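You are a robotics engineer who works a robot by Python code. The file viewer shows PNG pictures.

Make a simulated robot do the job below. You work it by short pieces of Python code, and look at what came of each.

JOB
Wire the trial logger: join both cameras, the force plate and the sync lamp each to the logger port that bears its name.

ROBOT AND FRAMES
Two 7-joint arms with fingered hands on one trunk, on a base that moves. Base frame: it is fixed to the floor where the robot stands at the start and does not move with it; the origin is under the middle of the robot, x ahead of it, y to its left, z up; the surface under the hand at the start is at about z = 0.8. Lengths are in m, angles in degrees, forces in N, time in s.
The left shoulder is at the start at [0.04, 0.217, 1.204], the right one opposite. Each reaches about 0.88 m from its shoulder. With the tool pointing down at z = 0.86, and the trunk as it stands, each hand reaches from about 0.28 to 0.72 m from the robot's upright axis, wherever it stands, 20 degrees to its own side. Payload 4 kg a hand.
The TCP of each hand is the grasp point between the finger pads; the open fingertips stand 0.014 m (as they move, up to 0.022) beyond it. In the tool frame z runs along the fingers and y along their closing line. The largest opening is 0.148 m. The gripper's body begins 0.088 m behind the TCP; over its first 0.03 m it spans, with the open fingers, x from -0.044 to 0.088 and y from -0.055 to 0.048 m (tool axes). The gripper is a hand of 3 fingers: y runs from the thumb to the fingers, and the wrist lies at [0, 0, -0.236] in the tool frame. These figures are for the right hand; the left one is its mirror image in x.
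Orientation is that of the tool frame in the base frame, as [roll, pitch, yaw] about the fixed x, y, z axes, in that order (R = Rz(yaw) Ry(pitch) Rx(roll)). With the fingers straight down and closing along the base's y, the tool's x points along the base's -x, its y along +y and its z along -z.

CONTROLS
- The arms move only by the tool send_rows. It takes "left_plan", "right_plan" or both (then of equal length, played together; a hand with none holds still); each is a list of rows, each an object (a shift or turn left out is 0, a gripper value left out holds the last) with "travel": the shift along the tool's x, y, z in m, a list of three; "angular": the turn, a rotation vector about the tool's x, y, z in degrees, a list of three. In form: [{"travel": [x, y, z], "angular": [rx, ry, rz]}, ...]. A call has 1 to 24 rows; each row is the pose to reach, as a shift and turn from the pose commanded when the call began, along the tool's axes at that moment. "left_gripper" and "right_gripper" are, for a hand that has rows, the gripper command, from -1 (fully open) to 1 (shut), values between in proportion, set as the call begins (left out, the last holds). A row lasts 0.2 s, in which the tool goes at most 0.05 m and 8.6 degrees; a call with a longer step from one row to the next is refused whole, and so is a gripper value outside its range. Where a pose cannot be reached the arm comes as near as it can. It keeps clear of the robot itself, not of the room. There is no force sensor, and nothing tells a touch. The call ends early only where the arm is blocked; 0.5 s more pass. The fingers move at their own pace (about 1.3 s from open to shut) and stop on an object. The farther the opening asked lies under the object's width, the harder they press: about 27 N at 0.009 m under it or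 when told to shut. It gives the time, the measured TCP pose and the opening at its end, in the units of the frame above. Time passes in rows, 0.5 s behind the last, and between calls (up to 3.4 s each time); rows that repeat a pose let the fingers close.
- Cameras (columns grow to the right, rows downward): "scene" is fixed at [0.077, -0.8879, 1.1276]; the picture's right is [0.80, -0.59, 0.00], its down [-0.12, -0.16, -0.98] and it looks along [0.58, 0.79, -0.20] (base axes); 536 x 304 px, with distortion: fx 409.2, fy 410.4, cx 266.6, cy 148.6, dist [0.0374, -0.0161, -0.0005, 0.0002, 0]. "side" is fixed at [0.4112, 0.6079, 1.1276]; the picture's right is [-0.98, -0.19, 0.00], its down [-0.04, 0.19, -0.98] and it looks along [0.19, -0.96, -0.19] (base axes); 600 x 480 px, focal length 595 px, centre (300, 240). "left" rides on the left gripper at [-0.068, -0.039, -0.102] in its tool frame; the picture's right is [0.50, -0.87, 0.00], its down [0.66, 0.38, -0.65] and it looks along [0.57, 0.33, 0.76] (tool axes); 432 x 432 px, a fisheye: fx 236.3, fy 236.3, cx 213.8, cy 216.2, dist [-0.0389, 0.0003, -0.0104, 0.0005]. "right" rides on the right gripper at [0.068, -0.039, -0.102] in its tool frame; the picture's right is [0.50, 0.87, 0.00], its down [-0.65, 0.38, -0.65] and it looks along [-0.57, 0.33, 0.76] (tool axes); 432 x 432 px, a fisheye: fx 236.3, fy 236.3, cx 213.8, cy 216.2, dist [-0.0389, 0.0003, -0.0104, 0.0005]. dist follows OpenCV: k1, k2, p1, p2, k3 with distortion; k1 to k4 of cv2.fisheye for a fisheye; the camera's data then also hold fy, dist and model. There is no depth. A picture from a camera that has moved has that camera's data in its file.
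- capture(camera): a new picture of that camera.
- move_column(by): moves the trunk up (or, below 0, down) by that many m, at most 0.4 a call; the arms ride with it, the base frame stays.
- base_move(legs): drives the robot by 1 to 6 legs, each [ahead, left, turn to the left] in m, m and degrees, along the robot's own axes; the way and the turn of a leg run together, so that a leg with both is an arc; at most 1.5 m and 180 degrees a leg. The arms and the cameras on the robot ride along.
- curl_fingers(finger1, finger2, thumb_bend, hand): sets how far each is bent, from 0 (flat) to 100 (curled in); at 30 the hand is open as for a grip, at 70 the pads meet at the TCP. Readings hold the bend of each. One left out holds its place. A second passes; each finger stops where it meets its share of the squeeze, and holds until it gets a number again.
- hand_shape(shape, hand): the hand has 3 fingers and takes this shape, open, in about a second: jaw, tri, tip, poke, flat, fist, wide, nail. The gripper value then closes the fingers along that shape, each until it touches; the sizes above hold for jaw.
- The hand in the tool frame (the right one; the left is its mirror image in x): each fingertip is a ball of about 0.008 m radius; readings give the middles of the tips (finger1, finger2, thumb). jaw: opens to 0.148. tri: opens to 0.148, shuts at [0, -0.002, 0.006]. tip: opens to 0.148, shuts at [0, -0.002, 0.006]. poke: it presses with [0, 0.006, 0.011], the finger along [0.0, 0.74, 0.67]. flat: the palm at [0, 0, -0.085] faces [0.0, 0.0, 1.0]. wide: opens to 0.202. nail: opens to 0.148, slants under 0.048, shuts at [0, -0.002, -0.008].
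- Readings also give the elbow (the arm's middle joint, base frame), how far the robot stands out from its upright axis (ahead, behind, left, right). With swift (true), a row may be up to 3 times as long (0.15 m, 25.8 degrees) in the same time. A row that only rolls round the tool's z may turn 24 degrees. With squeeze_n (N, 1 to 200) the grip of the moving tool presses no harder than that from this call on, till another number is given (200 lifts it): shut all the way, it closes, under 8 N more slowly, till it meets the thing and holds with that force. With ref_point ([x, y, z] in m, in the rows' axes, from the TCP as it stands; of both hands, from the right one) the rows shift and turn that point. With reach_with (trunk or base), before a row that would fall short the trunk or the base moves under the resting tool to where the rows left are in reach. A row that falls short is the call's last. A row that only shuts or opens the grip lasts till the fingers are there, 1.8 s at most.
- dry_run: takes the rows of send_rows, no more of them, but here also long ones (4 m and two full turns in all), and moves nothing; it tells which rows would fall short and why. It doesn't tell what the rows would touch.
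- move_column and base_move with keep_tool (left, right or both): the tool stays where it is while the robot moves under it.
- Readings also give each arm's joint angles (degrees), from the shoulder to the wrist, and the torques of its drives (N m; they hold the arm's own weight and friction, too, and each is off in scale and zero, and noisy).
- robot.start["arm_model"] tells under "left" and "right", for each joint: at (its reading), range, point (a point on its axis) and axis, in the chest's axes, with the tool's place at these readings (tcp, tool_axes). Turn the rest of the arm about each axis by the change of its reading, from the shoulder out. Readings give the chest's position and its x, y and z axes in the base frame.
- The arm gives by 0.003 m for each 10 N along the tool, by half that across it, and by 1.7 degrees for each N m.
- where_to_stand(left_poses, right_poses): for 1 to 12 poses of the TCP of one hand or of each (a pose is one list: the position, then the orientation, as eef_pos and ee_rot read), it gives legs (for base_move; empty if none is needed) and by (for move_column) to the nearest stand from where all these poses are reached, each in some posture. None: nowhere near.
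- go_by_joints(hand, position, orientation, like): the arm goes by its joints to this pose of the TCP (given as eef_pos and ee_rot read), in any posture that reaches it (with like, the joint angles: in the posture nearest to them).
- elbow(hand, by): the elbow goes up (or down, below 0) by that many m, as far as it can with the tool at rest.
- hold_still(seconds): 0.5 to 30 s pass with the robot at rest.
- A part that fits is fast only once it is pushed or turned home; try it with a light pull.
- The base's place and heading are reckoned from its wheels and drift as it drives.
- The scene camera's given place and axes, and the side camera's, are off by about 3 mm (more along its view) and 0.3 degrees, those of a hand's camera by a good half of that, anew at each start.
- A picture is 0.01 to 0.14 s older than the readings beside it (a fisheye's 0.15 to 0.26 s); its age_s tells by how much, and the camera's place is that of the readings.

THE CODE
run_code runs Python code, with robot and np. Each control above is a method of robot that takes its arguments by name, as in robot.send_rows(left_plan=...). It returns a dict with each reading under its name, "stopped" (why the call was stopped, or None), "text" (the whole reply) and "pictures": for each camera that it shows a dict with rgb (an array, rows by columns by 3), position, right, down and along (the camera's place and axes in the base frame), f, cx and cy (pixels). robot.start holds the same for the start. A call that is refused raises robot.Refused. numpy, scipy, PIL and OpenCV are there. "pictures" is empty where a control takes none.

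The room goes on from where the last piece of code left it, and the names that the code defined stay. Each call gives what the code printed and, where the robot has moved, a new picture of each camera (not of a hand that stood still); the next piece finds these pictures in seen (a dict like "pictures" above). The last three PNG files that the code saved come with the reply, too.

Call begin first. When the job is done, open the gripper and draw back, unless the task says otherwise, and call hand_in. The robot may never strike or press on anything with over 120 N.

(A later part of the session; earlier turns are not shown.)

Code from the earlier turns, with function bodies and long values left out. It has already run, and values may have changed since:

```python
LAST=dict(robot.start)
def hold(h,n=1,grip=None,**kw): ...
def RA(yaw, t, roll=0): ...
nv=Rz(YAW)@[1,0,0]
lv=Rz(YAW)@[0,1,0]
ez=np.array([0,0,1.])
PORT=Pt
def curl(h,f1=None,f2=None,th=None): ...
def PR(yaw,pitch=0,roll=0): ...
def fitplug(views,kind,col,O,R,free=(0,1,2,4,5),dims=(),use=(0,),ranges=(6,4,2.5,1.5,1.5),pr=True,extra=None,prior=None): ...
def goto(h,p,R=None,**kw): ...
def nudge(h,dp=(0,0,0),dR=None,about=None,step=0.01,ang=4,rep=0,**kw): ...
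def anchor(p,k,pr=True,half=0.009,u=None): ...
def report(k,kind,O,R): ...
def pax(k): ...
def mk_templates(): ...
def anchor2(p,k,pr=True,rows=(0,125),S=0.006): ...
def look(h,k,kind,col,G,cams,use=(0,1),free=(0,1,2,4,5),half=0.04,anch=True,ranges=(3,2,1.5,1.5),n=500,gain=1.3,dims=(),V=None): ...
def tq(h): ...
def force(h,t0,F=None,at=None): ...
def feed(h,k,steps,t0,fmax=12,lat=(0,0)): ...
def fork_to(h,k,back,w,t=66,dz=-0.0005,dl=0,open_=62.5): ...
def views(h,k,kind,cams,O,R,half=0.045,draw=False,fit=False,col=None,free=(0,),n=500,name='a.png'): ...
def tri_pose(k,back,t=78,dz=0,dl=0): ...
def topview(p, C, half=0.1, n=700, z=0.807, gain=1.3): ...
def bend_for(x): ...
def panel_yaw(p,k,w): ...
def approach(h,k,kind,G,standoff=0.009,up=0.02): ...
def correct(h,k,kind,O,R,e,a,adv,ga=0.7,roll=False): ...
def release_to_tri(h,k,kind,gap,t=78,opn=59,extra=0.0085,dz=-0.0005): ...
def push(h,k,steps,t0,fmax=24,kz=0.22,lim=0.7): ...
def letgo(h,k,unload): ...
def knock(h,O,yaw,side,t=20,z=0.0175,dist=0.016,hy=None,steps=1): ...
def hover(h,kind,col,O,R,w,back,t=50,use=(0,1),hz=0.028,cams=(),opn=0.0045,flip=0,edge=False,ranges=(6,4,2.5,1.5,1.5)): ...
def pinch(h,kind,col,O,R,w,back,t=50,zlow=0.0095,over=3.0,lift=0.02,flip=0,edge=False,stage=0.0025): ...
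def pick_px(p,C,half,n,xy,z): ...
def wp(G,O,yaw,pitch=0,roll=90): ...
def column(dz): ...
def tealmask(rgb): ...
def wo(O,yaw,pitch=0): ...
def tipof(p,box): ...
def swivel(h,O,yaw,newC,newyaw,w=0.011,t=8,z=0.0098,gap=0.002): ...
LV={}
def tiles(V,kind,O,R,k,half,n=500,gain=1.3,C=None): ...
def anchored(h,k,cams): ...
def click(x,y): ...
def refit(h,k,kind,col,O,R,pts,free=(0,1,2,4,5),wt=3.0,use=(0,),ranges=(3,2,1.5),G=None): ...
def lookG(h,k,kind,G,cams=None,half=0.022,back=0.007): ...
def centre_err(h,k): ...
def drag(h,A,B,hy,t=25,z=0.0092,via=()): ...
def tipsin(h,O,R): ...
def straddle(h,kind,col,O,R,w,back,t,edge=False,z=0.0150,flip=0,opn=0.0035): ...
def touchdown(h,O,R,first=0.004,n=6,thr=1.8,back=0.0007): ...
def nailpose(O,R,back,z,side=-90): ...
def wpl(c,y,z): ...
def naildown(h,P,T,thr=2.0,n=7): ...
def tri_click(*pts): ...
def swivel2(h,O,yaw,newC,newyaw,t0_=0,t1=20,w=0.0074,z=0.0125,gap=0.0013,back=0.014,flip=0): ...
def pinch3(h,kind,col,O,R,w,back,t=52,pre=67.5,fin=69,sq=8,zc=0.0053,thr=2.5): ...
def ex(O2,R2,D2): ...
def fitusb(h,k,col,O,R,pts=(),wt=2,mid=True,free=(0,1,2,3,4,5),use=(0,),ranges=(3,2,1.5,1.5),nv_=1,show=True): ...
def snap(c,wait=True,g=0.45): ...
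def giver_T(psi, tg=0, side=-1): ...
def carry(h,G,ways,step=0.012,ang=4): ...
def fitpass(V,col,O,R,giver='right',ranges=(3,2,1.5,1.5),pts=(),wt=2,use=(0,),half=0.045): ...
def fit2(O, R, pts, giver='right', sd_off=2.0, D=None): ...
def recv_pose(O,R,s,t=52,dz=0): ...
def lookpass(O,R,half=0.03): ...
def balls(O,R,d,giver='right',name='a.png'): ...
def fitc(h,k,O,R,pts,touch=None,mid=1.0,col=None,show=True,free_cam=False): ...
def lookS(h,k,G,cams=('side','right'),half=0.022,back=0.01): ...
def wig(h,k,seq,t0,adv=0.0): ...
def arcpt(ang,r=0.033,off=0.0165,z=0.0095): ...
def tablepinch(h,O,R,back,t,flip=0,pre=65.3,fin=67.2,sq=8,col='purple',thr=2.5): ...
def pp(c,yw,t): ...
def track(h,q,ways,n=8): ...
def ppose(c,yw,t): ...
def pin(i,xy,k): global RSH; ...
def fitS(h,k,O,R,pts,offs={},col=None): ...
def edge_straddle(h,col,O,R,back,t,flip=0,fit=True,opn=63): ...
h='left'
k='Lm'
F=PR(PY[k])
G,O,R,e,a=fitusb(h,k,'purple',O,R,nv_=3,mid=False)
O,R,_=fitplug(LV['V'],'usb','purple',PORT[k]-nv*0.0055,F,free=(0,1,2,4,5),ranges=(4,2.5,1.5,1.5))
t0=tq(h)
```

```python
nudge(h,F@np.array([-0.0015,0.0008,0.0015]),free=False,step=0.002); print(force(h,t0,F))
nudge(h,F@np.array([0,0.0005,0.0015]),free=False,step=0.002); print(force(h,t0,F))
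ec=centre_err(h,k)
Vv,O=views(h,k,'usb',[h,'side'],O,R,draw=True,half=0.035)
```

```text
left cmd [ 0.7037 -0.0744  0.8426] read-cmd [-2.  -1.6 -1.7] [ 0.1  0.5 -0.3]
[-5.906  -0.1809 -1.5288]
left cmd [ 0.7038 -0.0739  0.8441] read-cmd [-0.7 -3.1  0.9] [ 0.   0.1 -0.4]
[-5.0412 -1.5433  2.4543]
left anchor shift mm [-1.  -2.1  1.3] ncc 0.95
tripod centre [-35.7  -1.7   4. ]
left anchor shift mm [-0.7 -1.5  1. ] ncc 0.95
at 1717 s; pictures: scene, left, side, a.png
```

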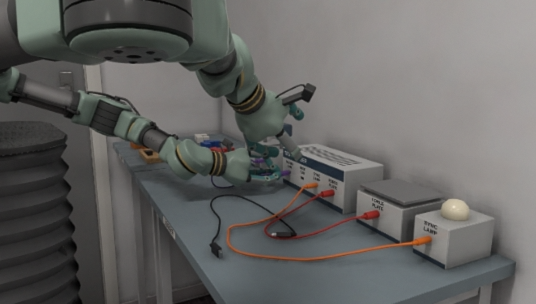

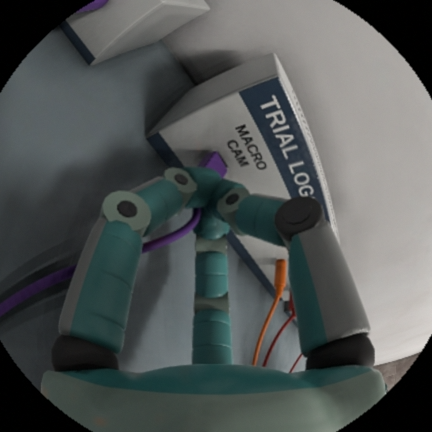

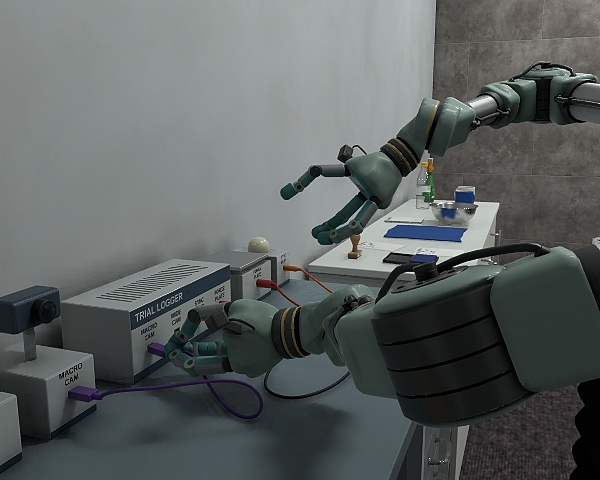

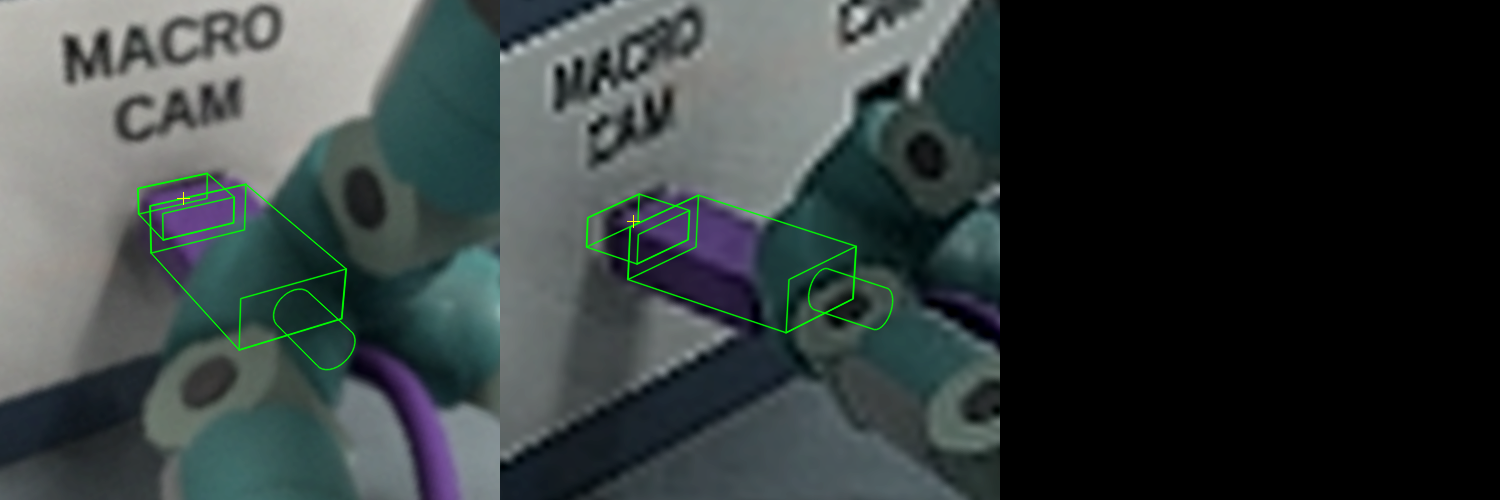

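```python
feed(h,k,[1.3]*6,t0,fmax=17,lat=(0.25,-0.25))
ec=centre_err(h,k)
Vv,O=views(h,k,'usb',[h,'side'],PORT[k],F,draw=True,half=0.035)
```

```text
fed 1.3 F [-6.8 -1.3  2.8] read-cmd [-1.3 -3.5  1.2] [72.0, 71.0, 72.0]
fed 2.6 F [-8.8 -1.8  3.3] read-cmd [-2.6 -4.   1.5] [72.0, 71.0, 72.0]
fed 3.9 F [-11.1  -2.6   3.8] read-cmd [-3.7 -4.2  1.5] [72.0, 72.0, 72.0]
fed 5.2 F [-13.4  -2.4   4.7] read-cmd [-5.2 -5.   2.7] [72.0, 72.0, 72.0]
fed 6.5 F [-15.2  -3.8   5.4] read-cmd [-6.3 -5.6  3. ] [72.0, 72.0, 72.0]
fed 7.8 F [-16.8  -3.5   5.4] read-cmd [-7.3 -6.   2.5] [72.0, 72.0, 72.0]
left label not matched 0.4688109
tripod centre [-29.3   1.1   1.7]
left anchor shift mm [-2.4 -4.   1.2] ncc 0.94
at 1721 s; pictures: scene, side, a.png
```

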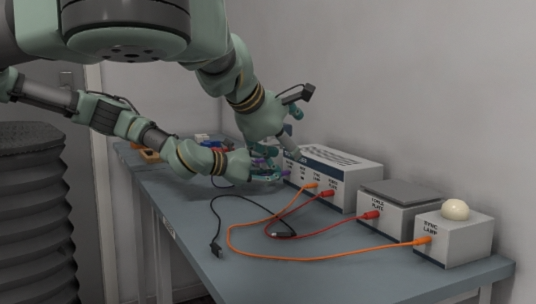

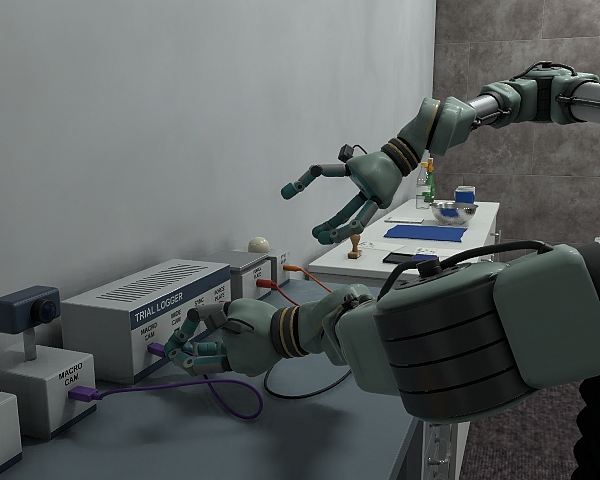

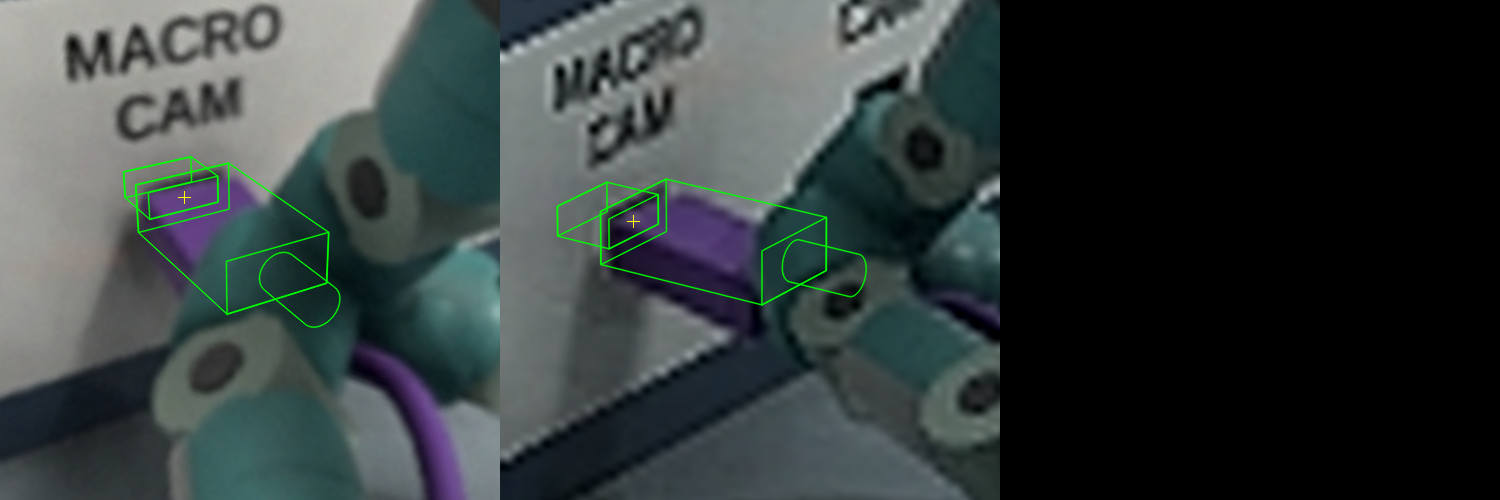

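```python
nudge(h,F@np.array([-0.0095,-0.002,0.001]),free=False,step=0.003); print('F',np.round(force(h,t0,F),1))
hold(h,2,grip=0.6)
ec=centre_err(h,k)
Vv,O=views(h,k,'usb',[h,'side'],PORT[k],F,draw=True,half=0.035,fit=True,col='purple',free=(0,4,5))
```

```text
left cmd [ 0.702  -0.0741  0.8436] read-cmd [ 1.1 -3.2  1.2] [-0.  -0.1 -0.4]
F [-0.2 -4.7  3.3]
left anchor shift mm [ 0.8  1.1 -0.2] ncc 0.75
tripod centre [-35.8   2.4   1.5]
left anchor shift mm [ 0.6  0.8 -0. ] ncc 0.76
O [ 0.7411 -0.0818  0.8402] ypr [-18.   -5.9   0.5] {} n [79, 34] med 0.34 sd [0.26 0.55 0.5 ]
gap mm 2.7
at 1725 s; pictures: scene, left, side, a.png
```

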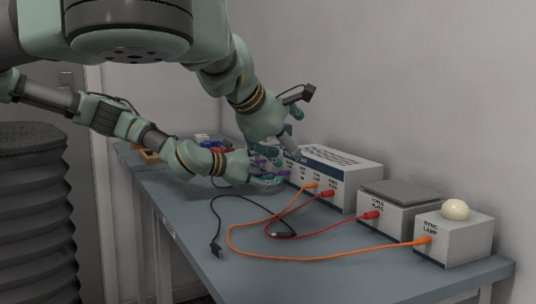

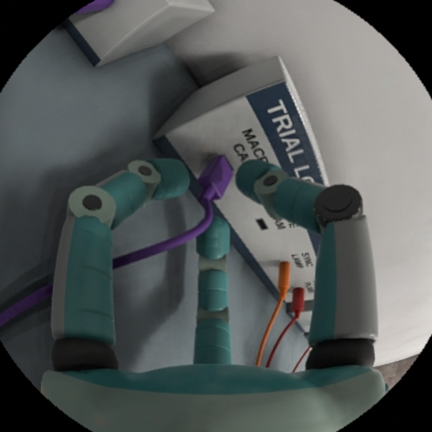

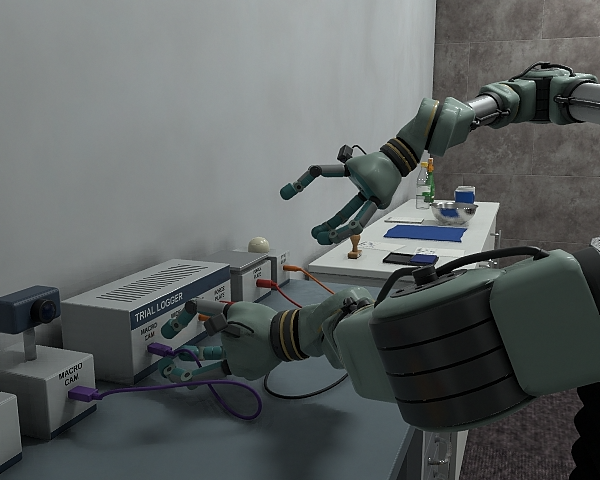

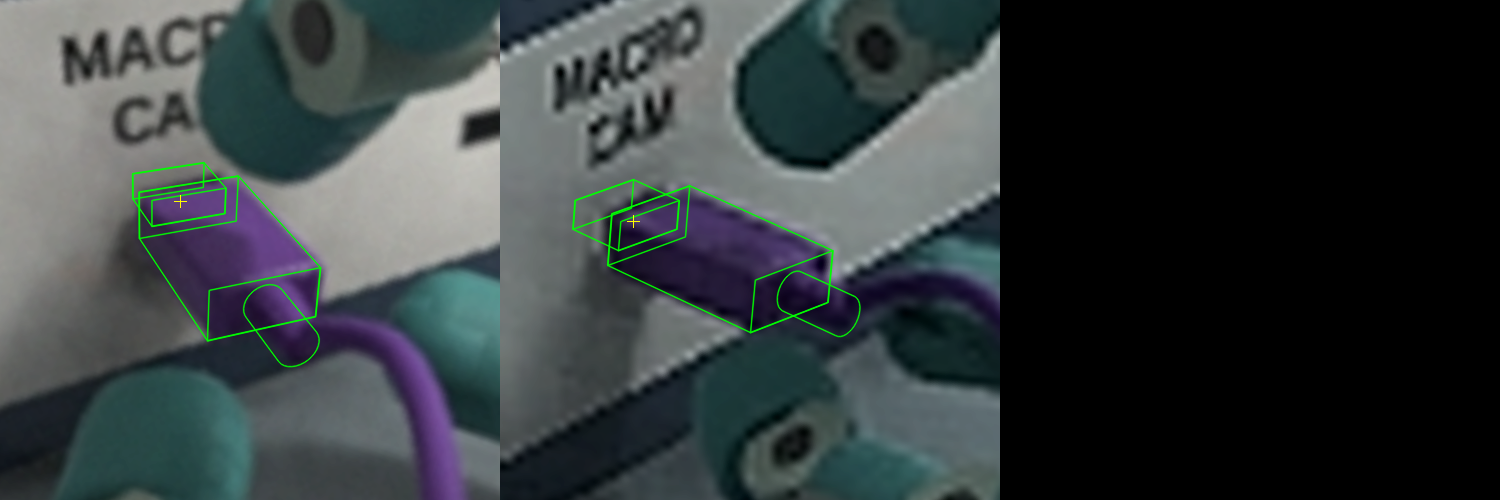

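```python
O,R,_=fitplug(Vv,'usb','purple',O,PR(-17,-5,0),free=(0,1,2,4,5),ranges=(3,2,1.5)); report(k,'usb',O,R)
B=F.T@(O-R[:,0]*0.035-PORT[k]); print('boot',B*1000)
nudge(h,F@(B+np.array([-0.0005,0,-0.001])-ec),free=False,step=0.002)
ec=centre_err(h,k)
t0=tq(h)
curl(h,68,68,58)
Vv,_=views(h,k,'usb',[h,'side'],O,R,draw=True,half=0.035); print(force(h,t0,F))
```

```text
O [ 0.7423 -0.0816  0.8397] ypr [-14.7  -5.6  -0.2] {} n [79, 34] med 0.18 sd [0.44 0.25 0.26 0.53 0.73]
tip (ahead,left,up) mm [ 7.35 -0.32  0.36] yaw,pitch(down+),roll [-4.9 -5.6 -0.2]
boot [-36.2699   3.4441  -3.9653]
left cmd [ 0.7012 -0.0729  0.8372] read-cmd [ 0.6  0.6 -0.4] [ 0.1  0.2 -0.2]
left anchor shift mm [ 0.1 -0.   0.2] ncc 0.85
tripod centre [-37.5   2.2  -4.4]
bend [68.0, 68.0, 57.0] tips [[-0.0089, 0.0066, 0.0056], [0.0103, 0.0056, 0.0052], [0.0005, -0.0316, 0.0061]] w 0.0237
left anchor shift mm [ 0.1 -0.1  0.4] ncc 0.73
[0.0165 0.2185 0.1186]
at 1728 s; pictures: scene, left, side, a.png
```

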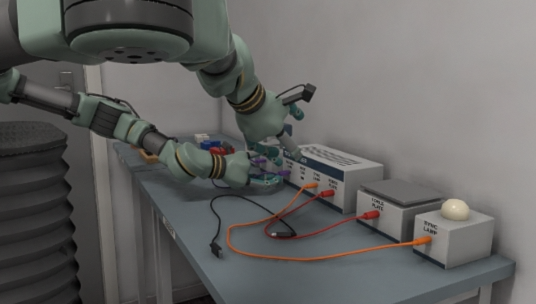

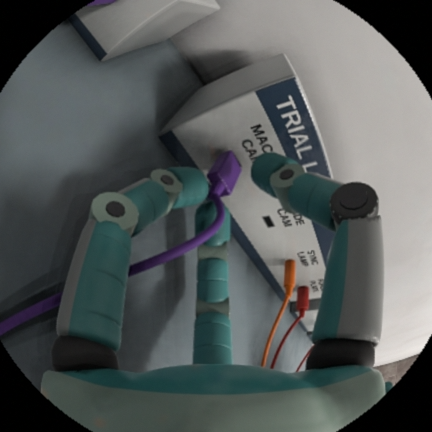

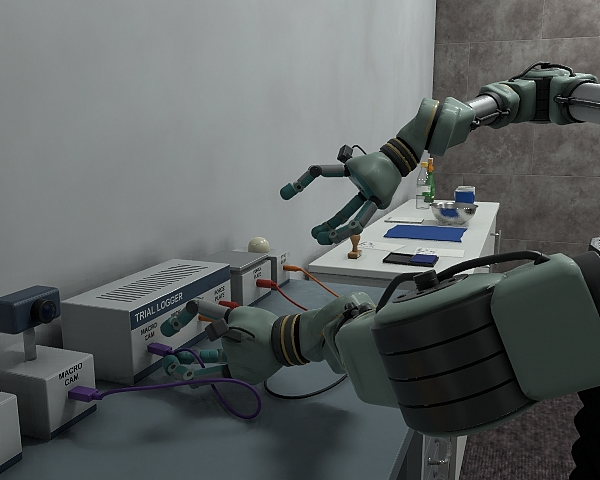

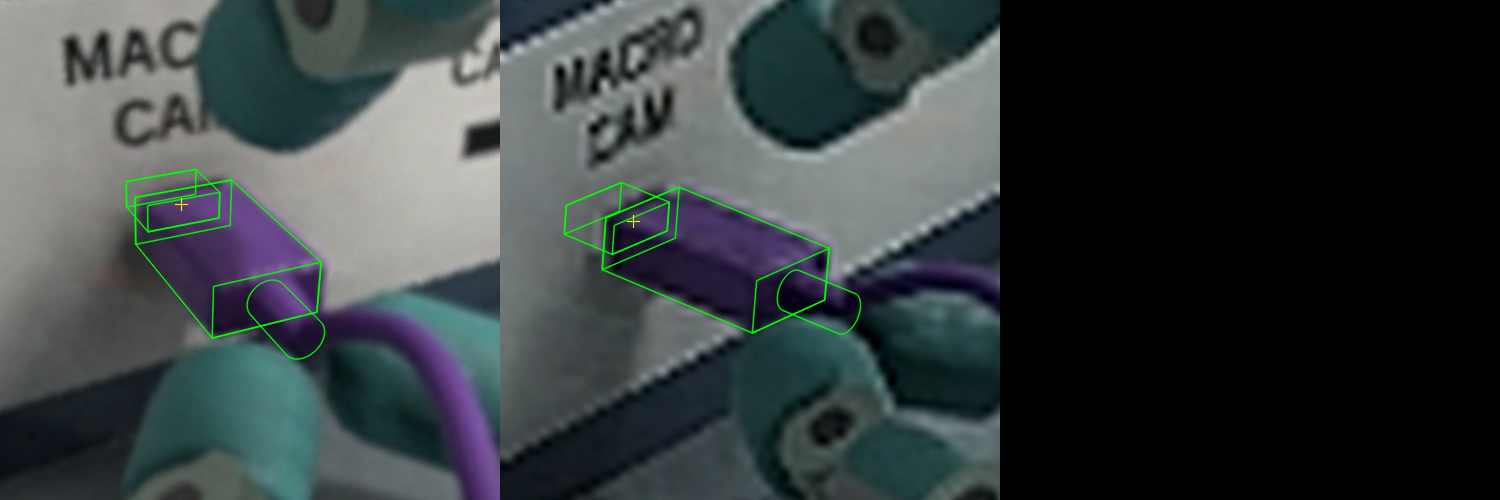

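```python
nudge(h,F@np.array([0,0.0006,0.001]),free=False,pr=False)
curl(h,69.5,69.5,64)
hold(h,3,grip=1.0); print(force(h,t0,F),LAST[h+'_bend'],LAST[h+'_fingertips'])
Vv,_=views(h,k,'usb',[h,'side'],O,R,draw=True,half=0.035)
```

```text
bend [69.0, 69.0, 64.0] tips [[-0.0086, 0.0037, 0.006], [0.0084, 0.0048, 0.0053], [0.0006, -0.0188, 0.0057]] w 0.0108
[-0.3188  1.0575  1.1692] [71.0, 72.0, 67.0] [[-0.0042, 0.0012, 0.0058], [0.0019, 0.0039, 0.0045], [-0.0003, -0.0119, 0.0051]]
left anchor shift mm [0.6 0.7 0.1] ncc 0.95
at 1731 s; pictures: scene, left, side, a.png
```

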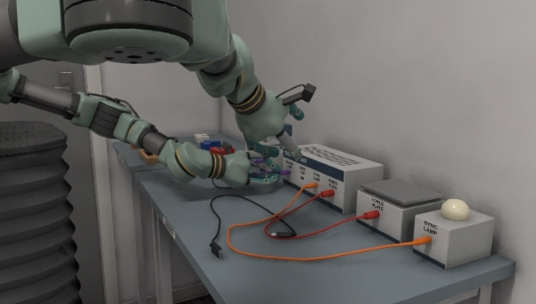

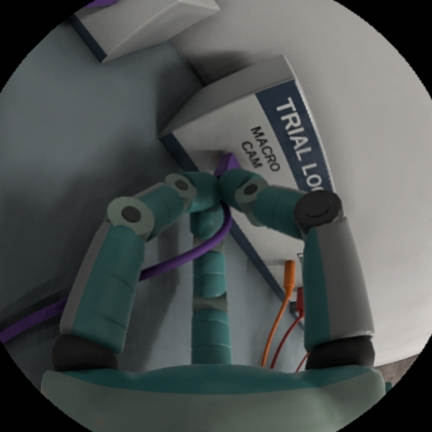

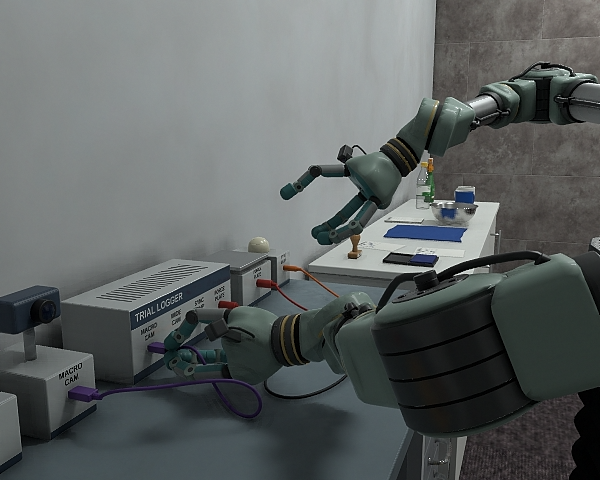

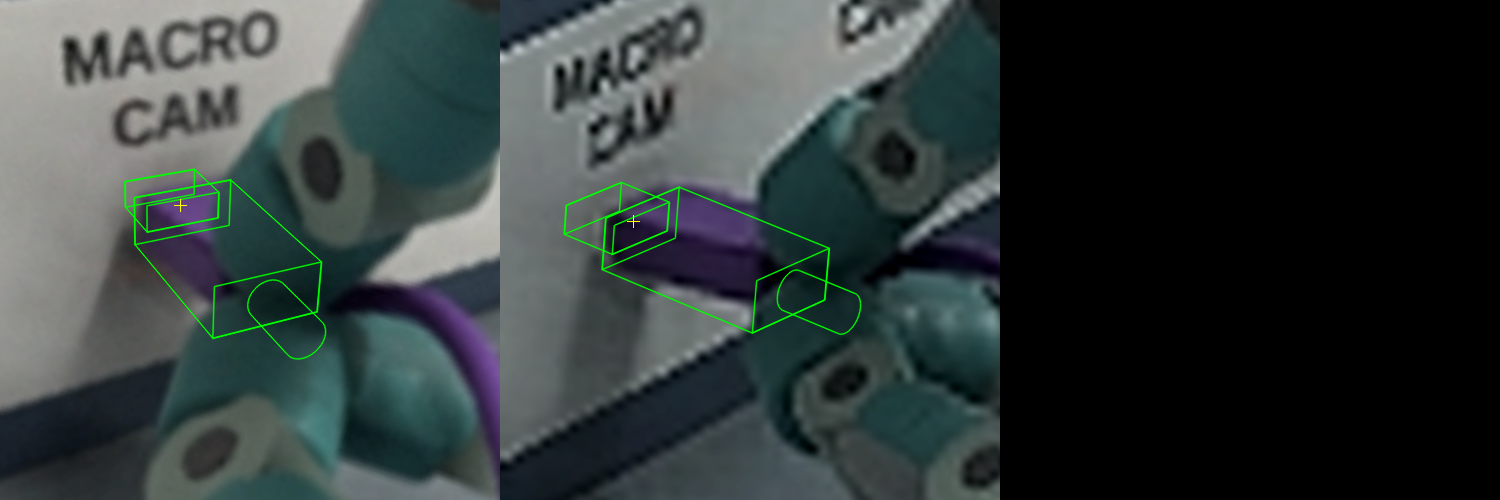

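```python
O,R,_=fitplug(Vv,'usb','purple',PORT[k]-nv*0.0025,F,free=(0,4,5),ranges=(4,3,2,1.5)); report(k,'usb',O,R)
feed(h,k,[1.3]*7,t0,fmax=16,lat=(-0.15,0.05))
Vv,O=views(h,k,'usb',[h,'side'],PORT[k],F,draw=True,half=0.035)
```

```text
O [ 0.7413 -0.0819  0.8402] ypr [-11.  -1.   0.] {} n [38, 24] med 0.12 sd [0.28 1.84 1.88]
tip (ahead,left,up) mm [ 6.53 -0.19  0.16] yaw,pitch(down+),roll [-1.2 -1.   0. ]
fed 1.3 F [-4.3  1.9  0.8] read-cmd [-0.6  0.5 -0.6] [71.0, 72.0, 67.0]
fed 2.6 F [-0.7  0.9 -1. ] read-cmd [-1.3  1.6 -0.8] [71.0, 71.0, 67.0]
fed 3.9 F [-4.6  1.7  0.6] read-cmd [-1.1  1.1 -0.1] [72.0, 71.0, 67.0]
fed 5.2 F [-6.1  2.4  0.6] read-cmd [-1.9  1.1 -0.4] [72.0, 71.0, 67.0]
fed 6.5 F [-8.   2.4  1.1] read-cmd [-2.9  1.2 -0.5] [72.0, 71.0, 67.0]
fed 7.8 F [-10.1   3.4   1.2] read-cmd [-3.9  1.1 -0.6] [72.0, 71.0, 67.0]
fed 9.1 F [-12.7   3.8   0.9] read-cmd [-5.   1.3 -0.1] [72.0, 71.0, 67.0]
left anchor shift mm [-0.5 -0.6 -0.1] ncc 0.94
at 1736 s; pictures: scene, left, side, a.png
```

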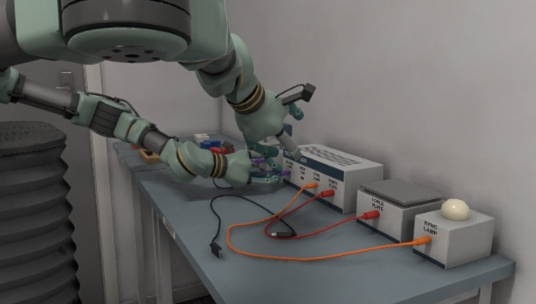

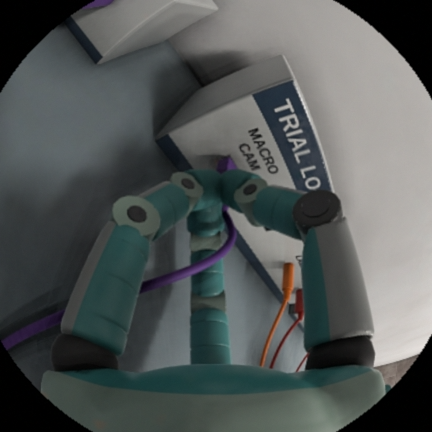

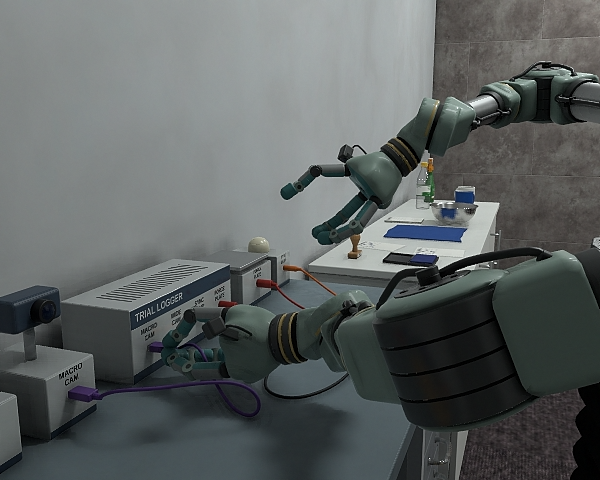

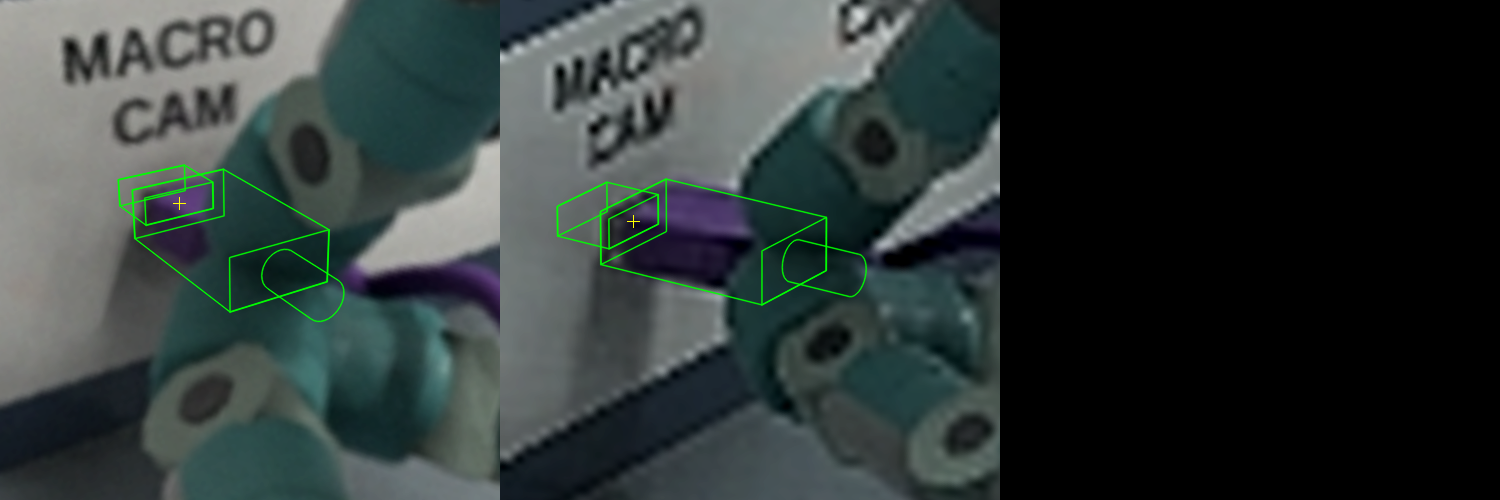

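```python
nudge(h,F@np.array([-0.007,0,0]),free=False,step=0.003); print('F',np.round(force(h,t0,F),1))
hold(h,2,grip=0.6)
ec=centre_err(h,k)
Vv,O=views(h,k,'usb',[h,'side'],PORT[k],F,draw=False,half=0.035)
O,R,_=fitplug(Vv,'usb','purple',PORT[k]-nv*0.002,F,free=(0,4,5),ranges=(6,4,3,2,1.5))
O,R,_=fitplug(Vv,'usb','purple',O,R,free=(0,1,2,4,5),ranges=(2,1.5)); report(k,'usb',O,R)
tiles(Vv,'usb',O,R,k,0.03,C=PORT[k]-nv*0.018,gain=1.6)
```

```text
left cmd [ 0.7032 -0.0737  0.8385] read-cmd [ 0.3  0.6 -1.4] [ 0.1  0.1 -0.1]
F [-0.2  1.9  0.7]
left anchor shift mm [-0.2 -0.1 -0.5] ncc 0.80
tripod centre [-35.7   1.7  -3.6]
left anchor shift mm [-0.3 -0.1 -0.6] ncc 0.80
O [ 0.7408 -0.0817  0.8402] ypr [-0.4  0.3  0.1] {} n [65, 28] med 0.21 sd [0.3  0.56 0.83]
O [ 0.7418 -0.0832  0.8397] ypr [-2.  -0.3  0.1] {} n [64, 28] med 0.17 sd [0.6  0.45 0.3  0.59 1.01]
tip (ahead,left,up) mm [ 7.15  0.03 -0.48] yaw,pitch(down+),roll [ 7.8 -0.3  0.1]
at 1739 s; pictures: scene, left, side, a.png
```

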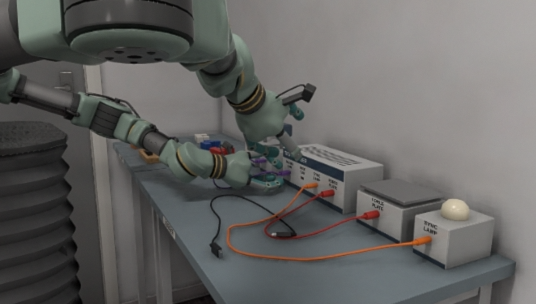

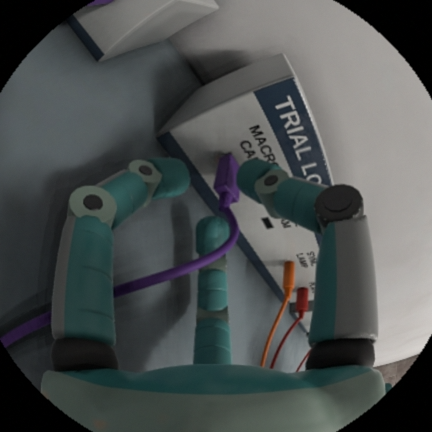

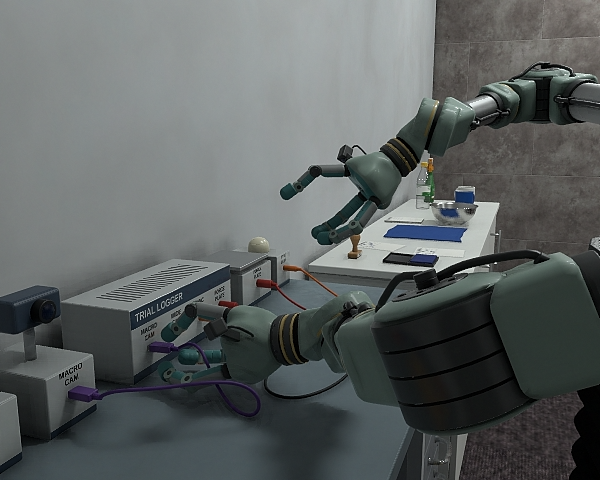

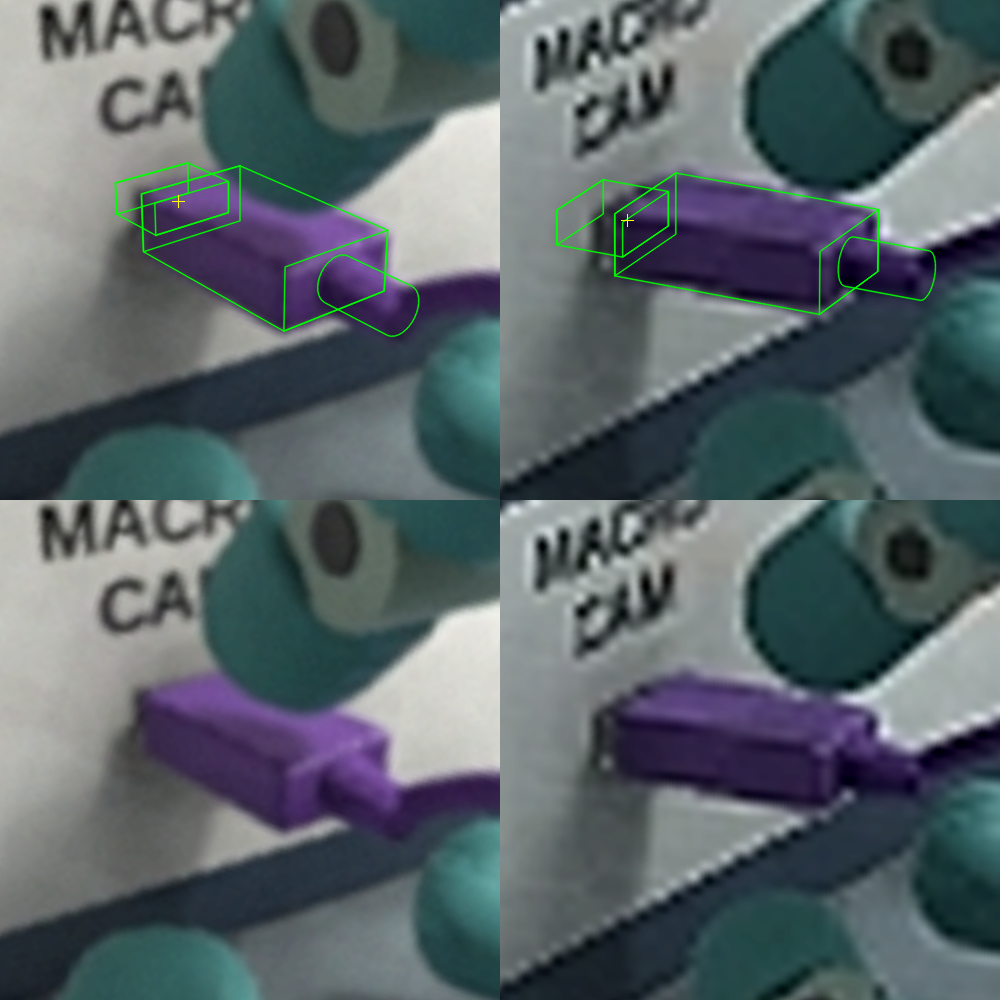

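```python
B=F.T@(O-R[:,0]*0.035-PORT[k]); print('boot',B*1000)
nudge(h,F@(np.array([-0.0378,B[1]+0.001,-0.0015])-ec),free=False,step=0.002)
ec=centre_err(h,k)
t0=tq(h)
curl(h,68.5,68.5,58); curl(h,68.5,68.5,66.5)
nudge(h,F@np.array([0,-ec[1]-0.0003,-0.0008-ec[2]]),free=False,step=0.0015); print(force(h,t0,F))
ec=centre_err(h,k)
Vv,_=views(h,k,'usb',[h,'side'],PORT[k]-nv*0.002,F,draw=True,half=0.035); print(LAST[h+'_bend'],LAST[h+'_fingertips'])
```

```text
boot [-36.4399  -5.9803  -0.7003]
left cmd [ 0.7    -0.0799  0.8406] read-cmd [ 1.1  1.4 -0.2] [ 0.   0.3 -0.3]
left anchor shift mm [-0.2  0.3 -1.1] ncc 0.94
tripod centre [-37.7  -4.4  -2.3]
bend [68.0, 68.0, 57.0] tips [[-0.0104, 0.0061, 0.0063], [0.011, 0.0062, 0.0064], [0.0002, -0.032, 0.006]] w 0.024
bend [68.0, 68.0, 66.0] tips [[-0.0104, 0.0061, 0.0063], [0.011, 0.0062, 0.0064], [-0.0002, -0.0152, 0.0064]] w 0.0082
left cmd [ 0.7007 -0.0758  0.8421] read-cmd [ 0.6  0.  -0.9] [ 0.   0.3 -0.3]
[-1.6261 -0.4881  0.1277]
left anchor shift mm [-0.3 -0.5  0.3] ncc 0.95
tripod centre [-37.7  -1.4   0.5]
left anchor shift mm [-0.1 -0.4  0.4] ncc 0.95
[68.0, 68.0, 66.0] [[-0.0104, 0.0061, 0.0063], [0.0113, 0.0056, 0.0049], [-0.0002, -0.0152, 0.0064]]
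at 1744 s; pictures: scene, left, side, a.png
```

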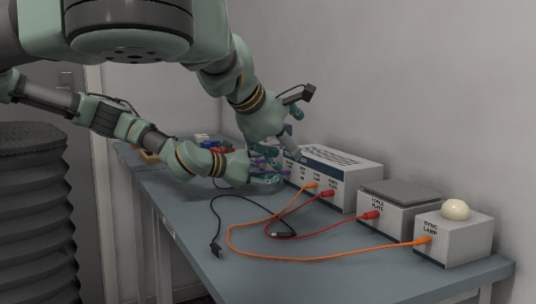

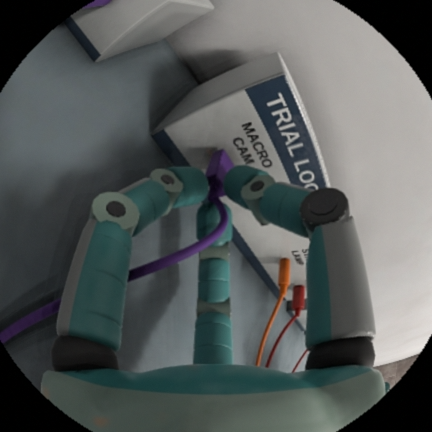

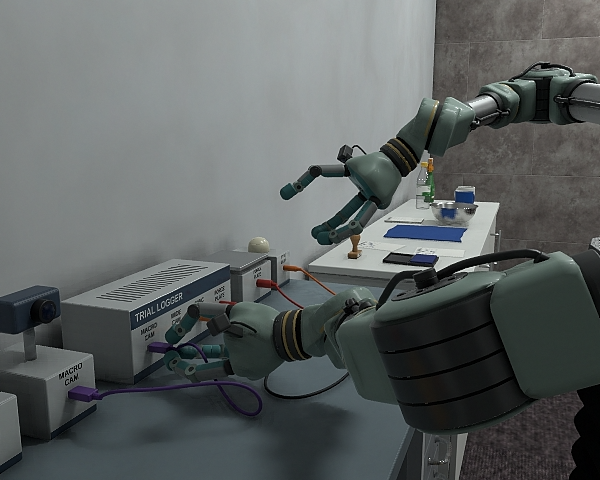

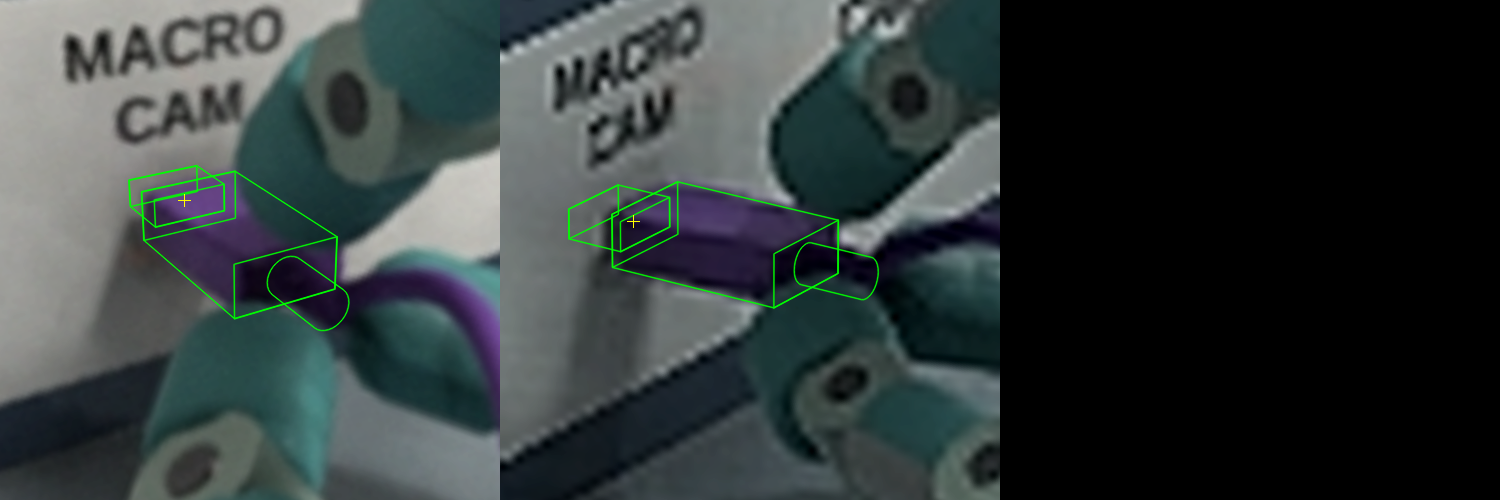

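```python
curl(h,69.8,69.8,67.8)
nudge(h,F@np.array([0,0.0005,-0.0005]),free=False,pr=False)
feed(h,k,[1.3]*6,t0,fmax=14)
print(LAST[h+'_fingertips'])
Vv,O=views(h,k,'usb',[h,'side'],PORT[k],F,draw=True,half=0.035)
```

```text
bend [69.0, 69.0, 67.0] tips [[-0.009, 0.0055, 0.0051], [0.0076, 0.0059, 0.0057], [-0.0001, -0.0138, 0.0062]] w 0.0058
fed 1.3 F [-0.1 -1.7 -0.3] read-cmd [-0.3 -0.2  0. ] [68.0, 69.0, 67.0]
fed 2.6 F [-2.5  0.6  0.5] read-cmd [ 0.5 -0.6 -1.1] [69.0, 69.0, 67.0]
fed 3.9 F [-2.5 -0.3  0.6] read-cmd [-0.3 -0.6 -0.9] [69.0, 69.0, 67.0]
fed 5.2 F [-3.  -1.  -0.7] read-cmd [-2.7 -1.9  0.4] [69.0, 69.0, 67.0]
fed 6.5 F [-5.9  0.8 -0.3] read-cmd [-1.4  0.9  0.1] [70.0, 70.0, 67.0]
fed 7.8 F [-9.8  1.3 -0.8] read-cmd [-3.5  1.5 -2.1] [69.0, 69.0, 68.0]
[[-0.0068, 0.004, 0.0064], [0.0096, 0.0041, 0.006], [0.0, -0.0139, 0.0071]]
left anchor shift mm [0.4 0.1 0.8] ncc 0.93
at 1751 s; pictures: scene, left, side, a.png
```

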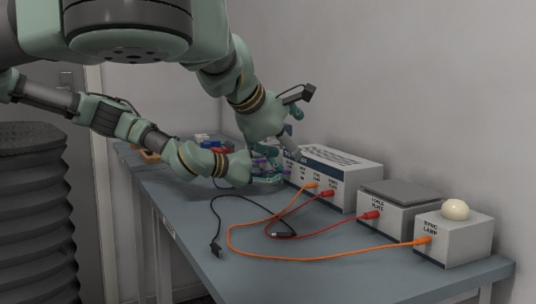

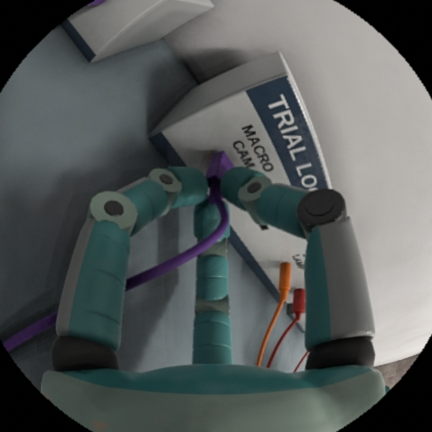

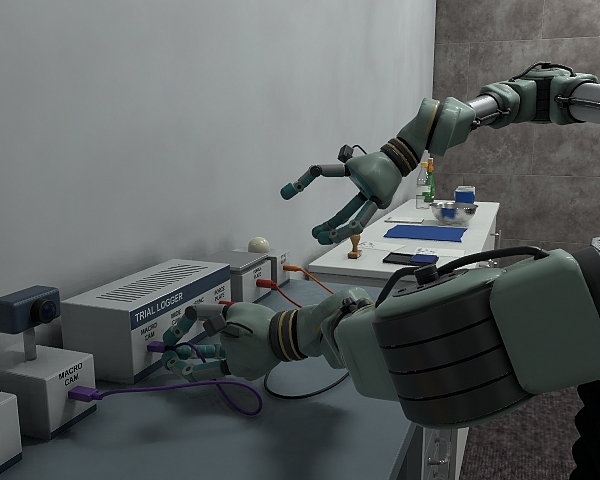

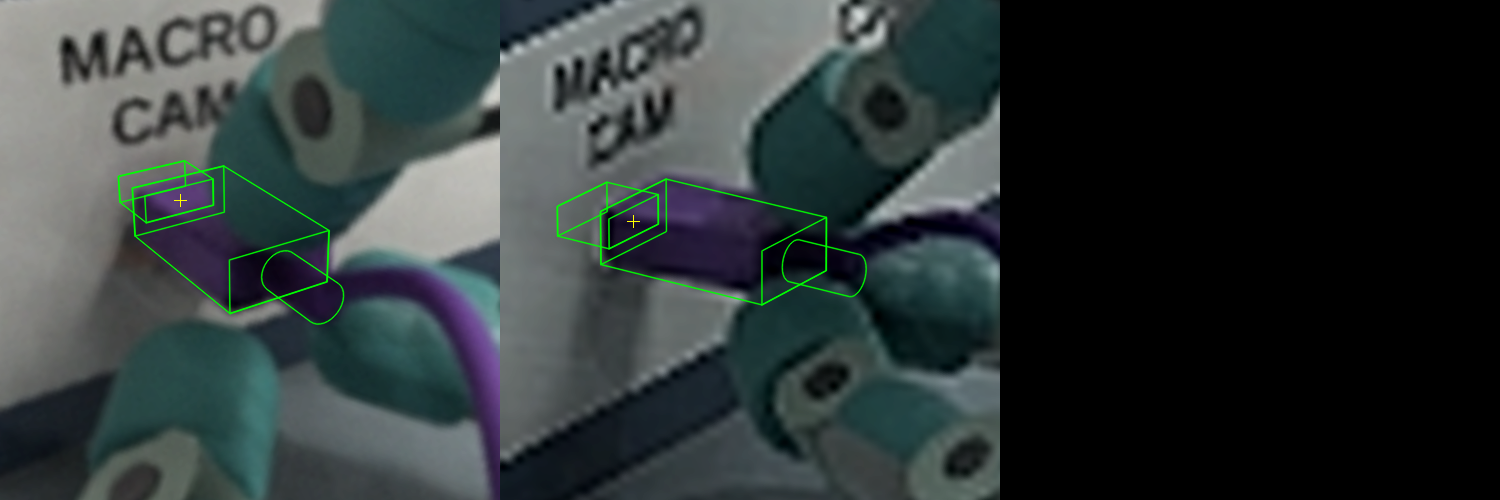

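```python
feed(h,k,[1.3]*5,t0,fmax=17.5,lat=(-0.2,0.25))
print(LAST[h+'_fingertips'])
Vv,O=views(h,k,'usb',[h,'side'],PORT[k],F,draw=True,half=0.035)
```

```text
fed 1.3 F [-6.3  0.2 -1.3] read-cmd [-2.7  1.8 -1.7] [69.0, 67.0, 67.0]
fed 2.6 F [-8.7 -0.6 -2.2] read-cmd [-4.3  0.4 -1.5] [69.0, 71.0, 67.0]
fed 3.9 F [-11.7   0.4  -1.4] read-cmd [-4.6  1.  -3.6] [69.0, 69.0, 66.0]
fed 5.2 F [-14.3   3.   -3.9] read-cmd [-4.9  2.3 -4.4] [70.0, 68.0, 67.0]
fed 6.5 F [-20.7   4.9  -3.4] read-cmd [-5.8  2.7 -3.6] [69.0, 69.0, 67.0]
[[-0.0079, 0.0051, 0.006], [0.0086, 0.0043, 0.006], [0.0003, -0.0129, 0.0062]]
left anchor shift mm [-1.5 -0.8 -2.2] ncc 0.91
at 1756 s; pictures: scene, side, a.png
```

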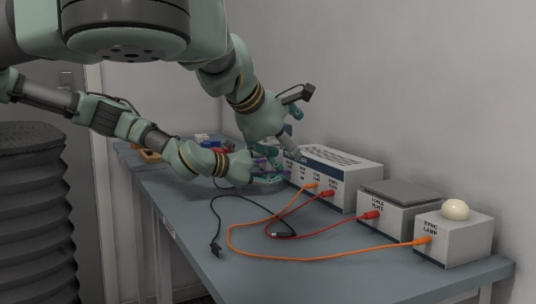

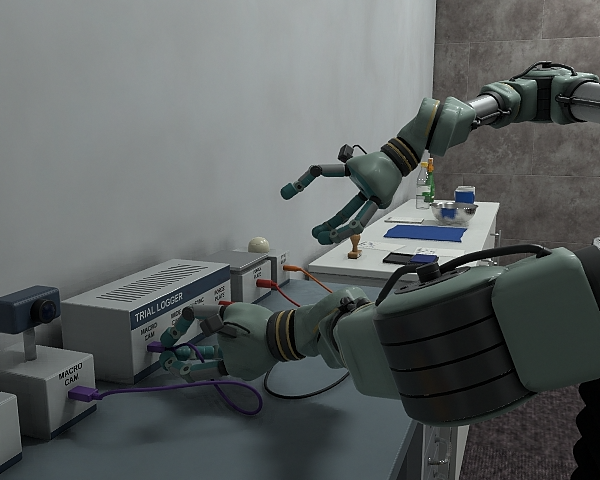

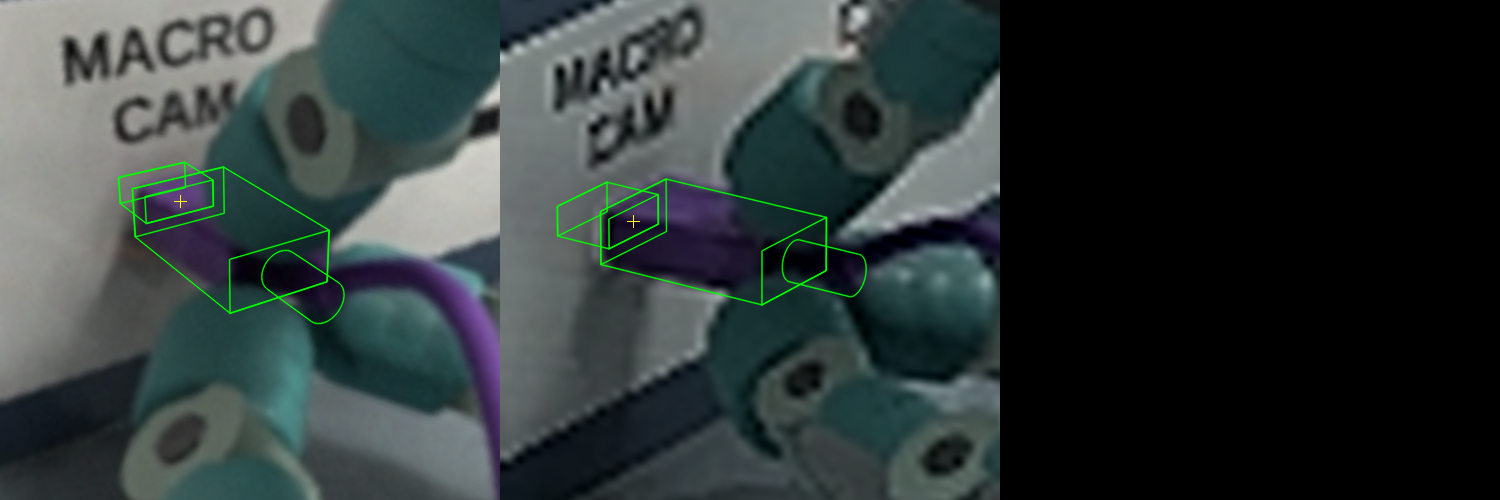

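```python
letgo(h,k,-nv*0.0085+lv*0.0005-ez*0.001)
Vv,O=views(h,k,'usb',[h,'side'],PORT[k],F,draw=True,fit=True,col='purple',free=(0,4,5),half=0.035)
tiles(Vv,'usb',PORT[k],F,k,0.025,C=PORT[k]-nv*0.012,gain=1.6)
```

```text
left cmd [ 0.7064 -0.0768  0.8418] read-cmd [ 0.  -0.6 -1.7] [ 0.   0.2 -0.1]
F [ 0.4 -1.2 -0.3]
left cmd [ 0.6987 -0.0753  0.8619] read-cmd [1.6 1.  0.3] [ 0.   0.2 -0.1]
left cmd [ 0.6788 -0.0719  0.9018] read-cmd [-1.2  0.  -0.5] [-0.  -0.2 -0.3]
bend [60.0, 60.0, 56.0] tips [[-0.0235, 0.0127, 0.0059], [0.0238, 0.0128, 0.0063], [0.0001, -0.0339, 0.0067]] w 0.0369
bend [60.0, 60.0, 100.0] tips [[-0.0235, 0.0127, 0.0059], [0.0238, 0.0128, 0.0063], [-0.0001, 0.0267, -0.0361]] w 0.035
left anchor shift mm [-0.3 -0.9  0.3] ncc 0.89
O [ 0.7429 -0.0821  0.8402] ypr [-8.1  0.4  0. ] {} n [59, 35] med 0.23 sd [0.18 0.87 0.76]
gap mm 0.9
at 1763 s; pictures: scene, left, side, a.png
```

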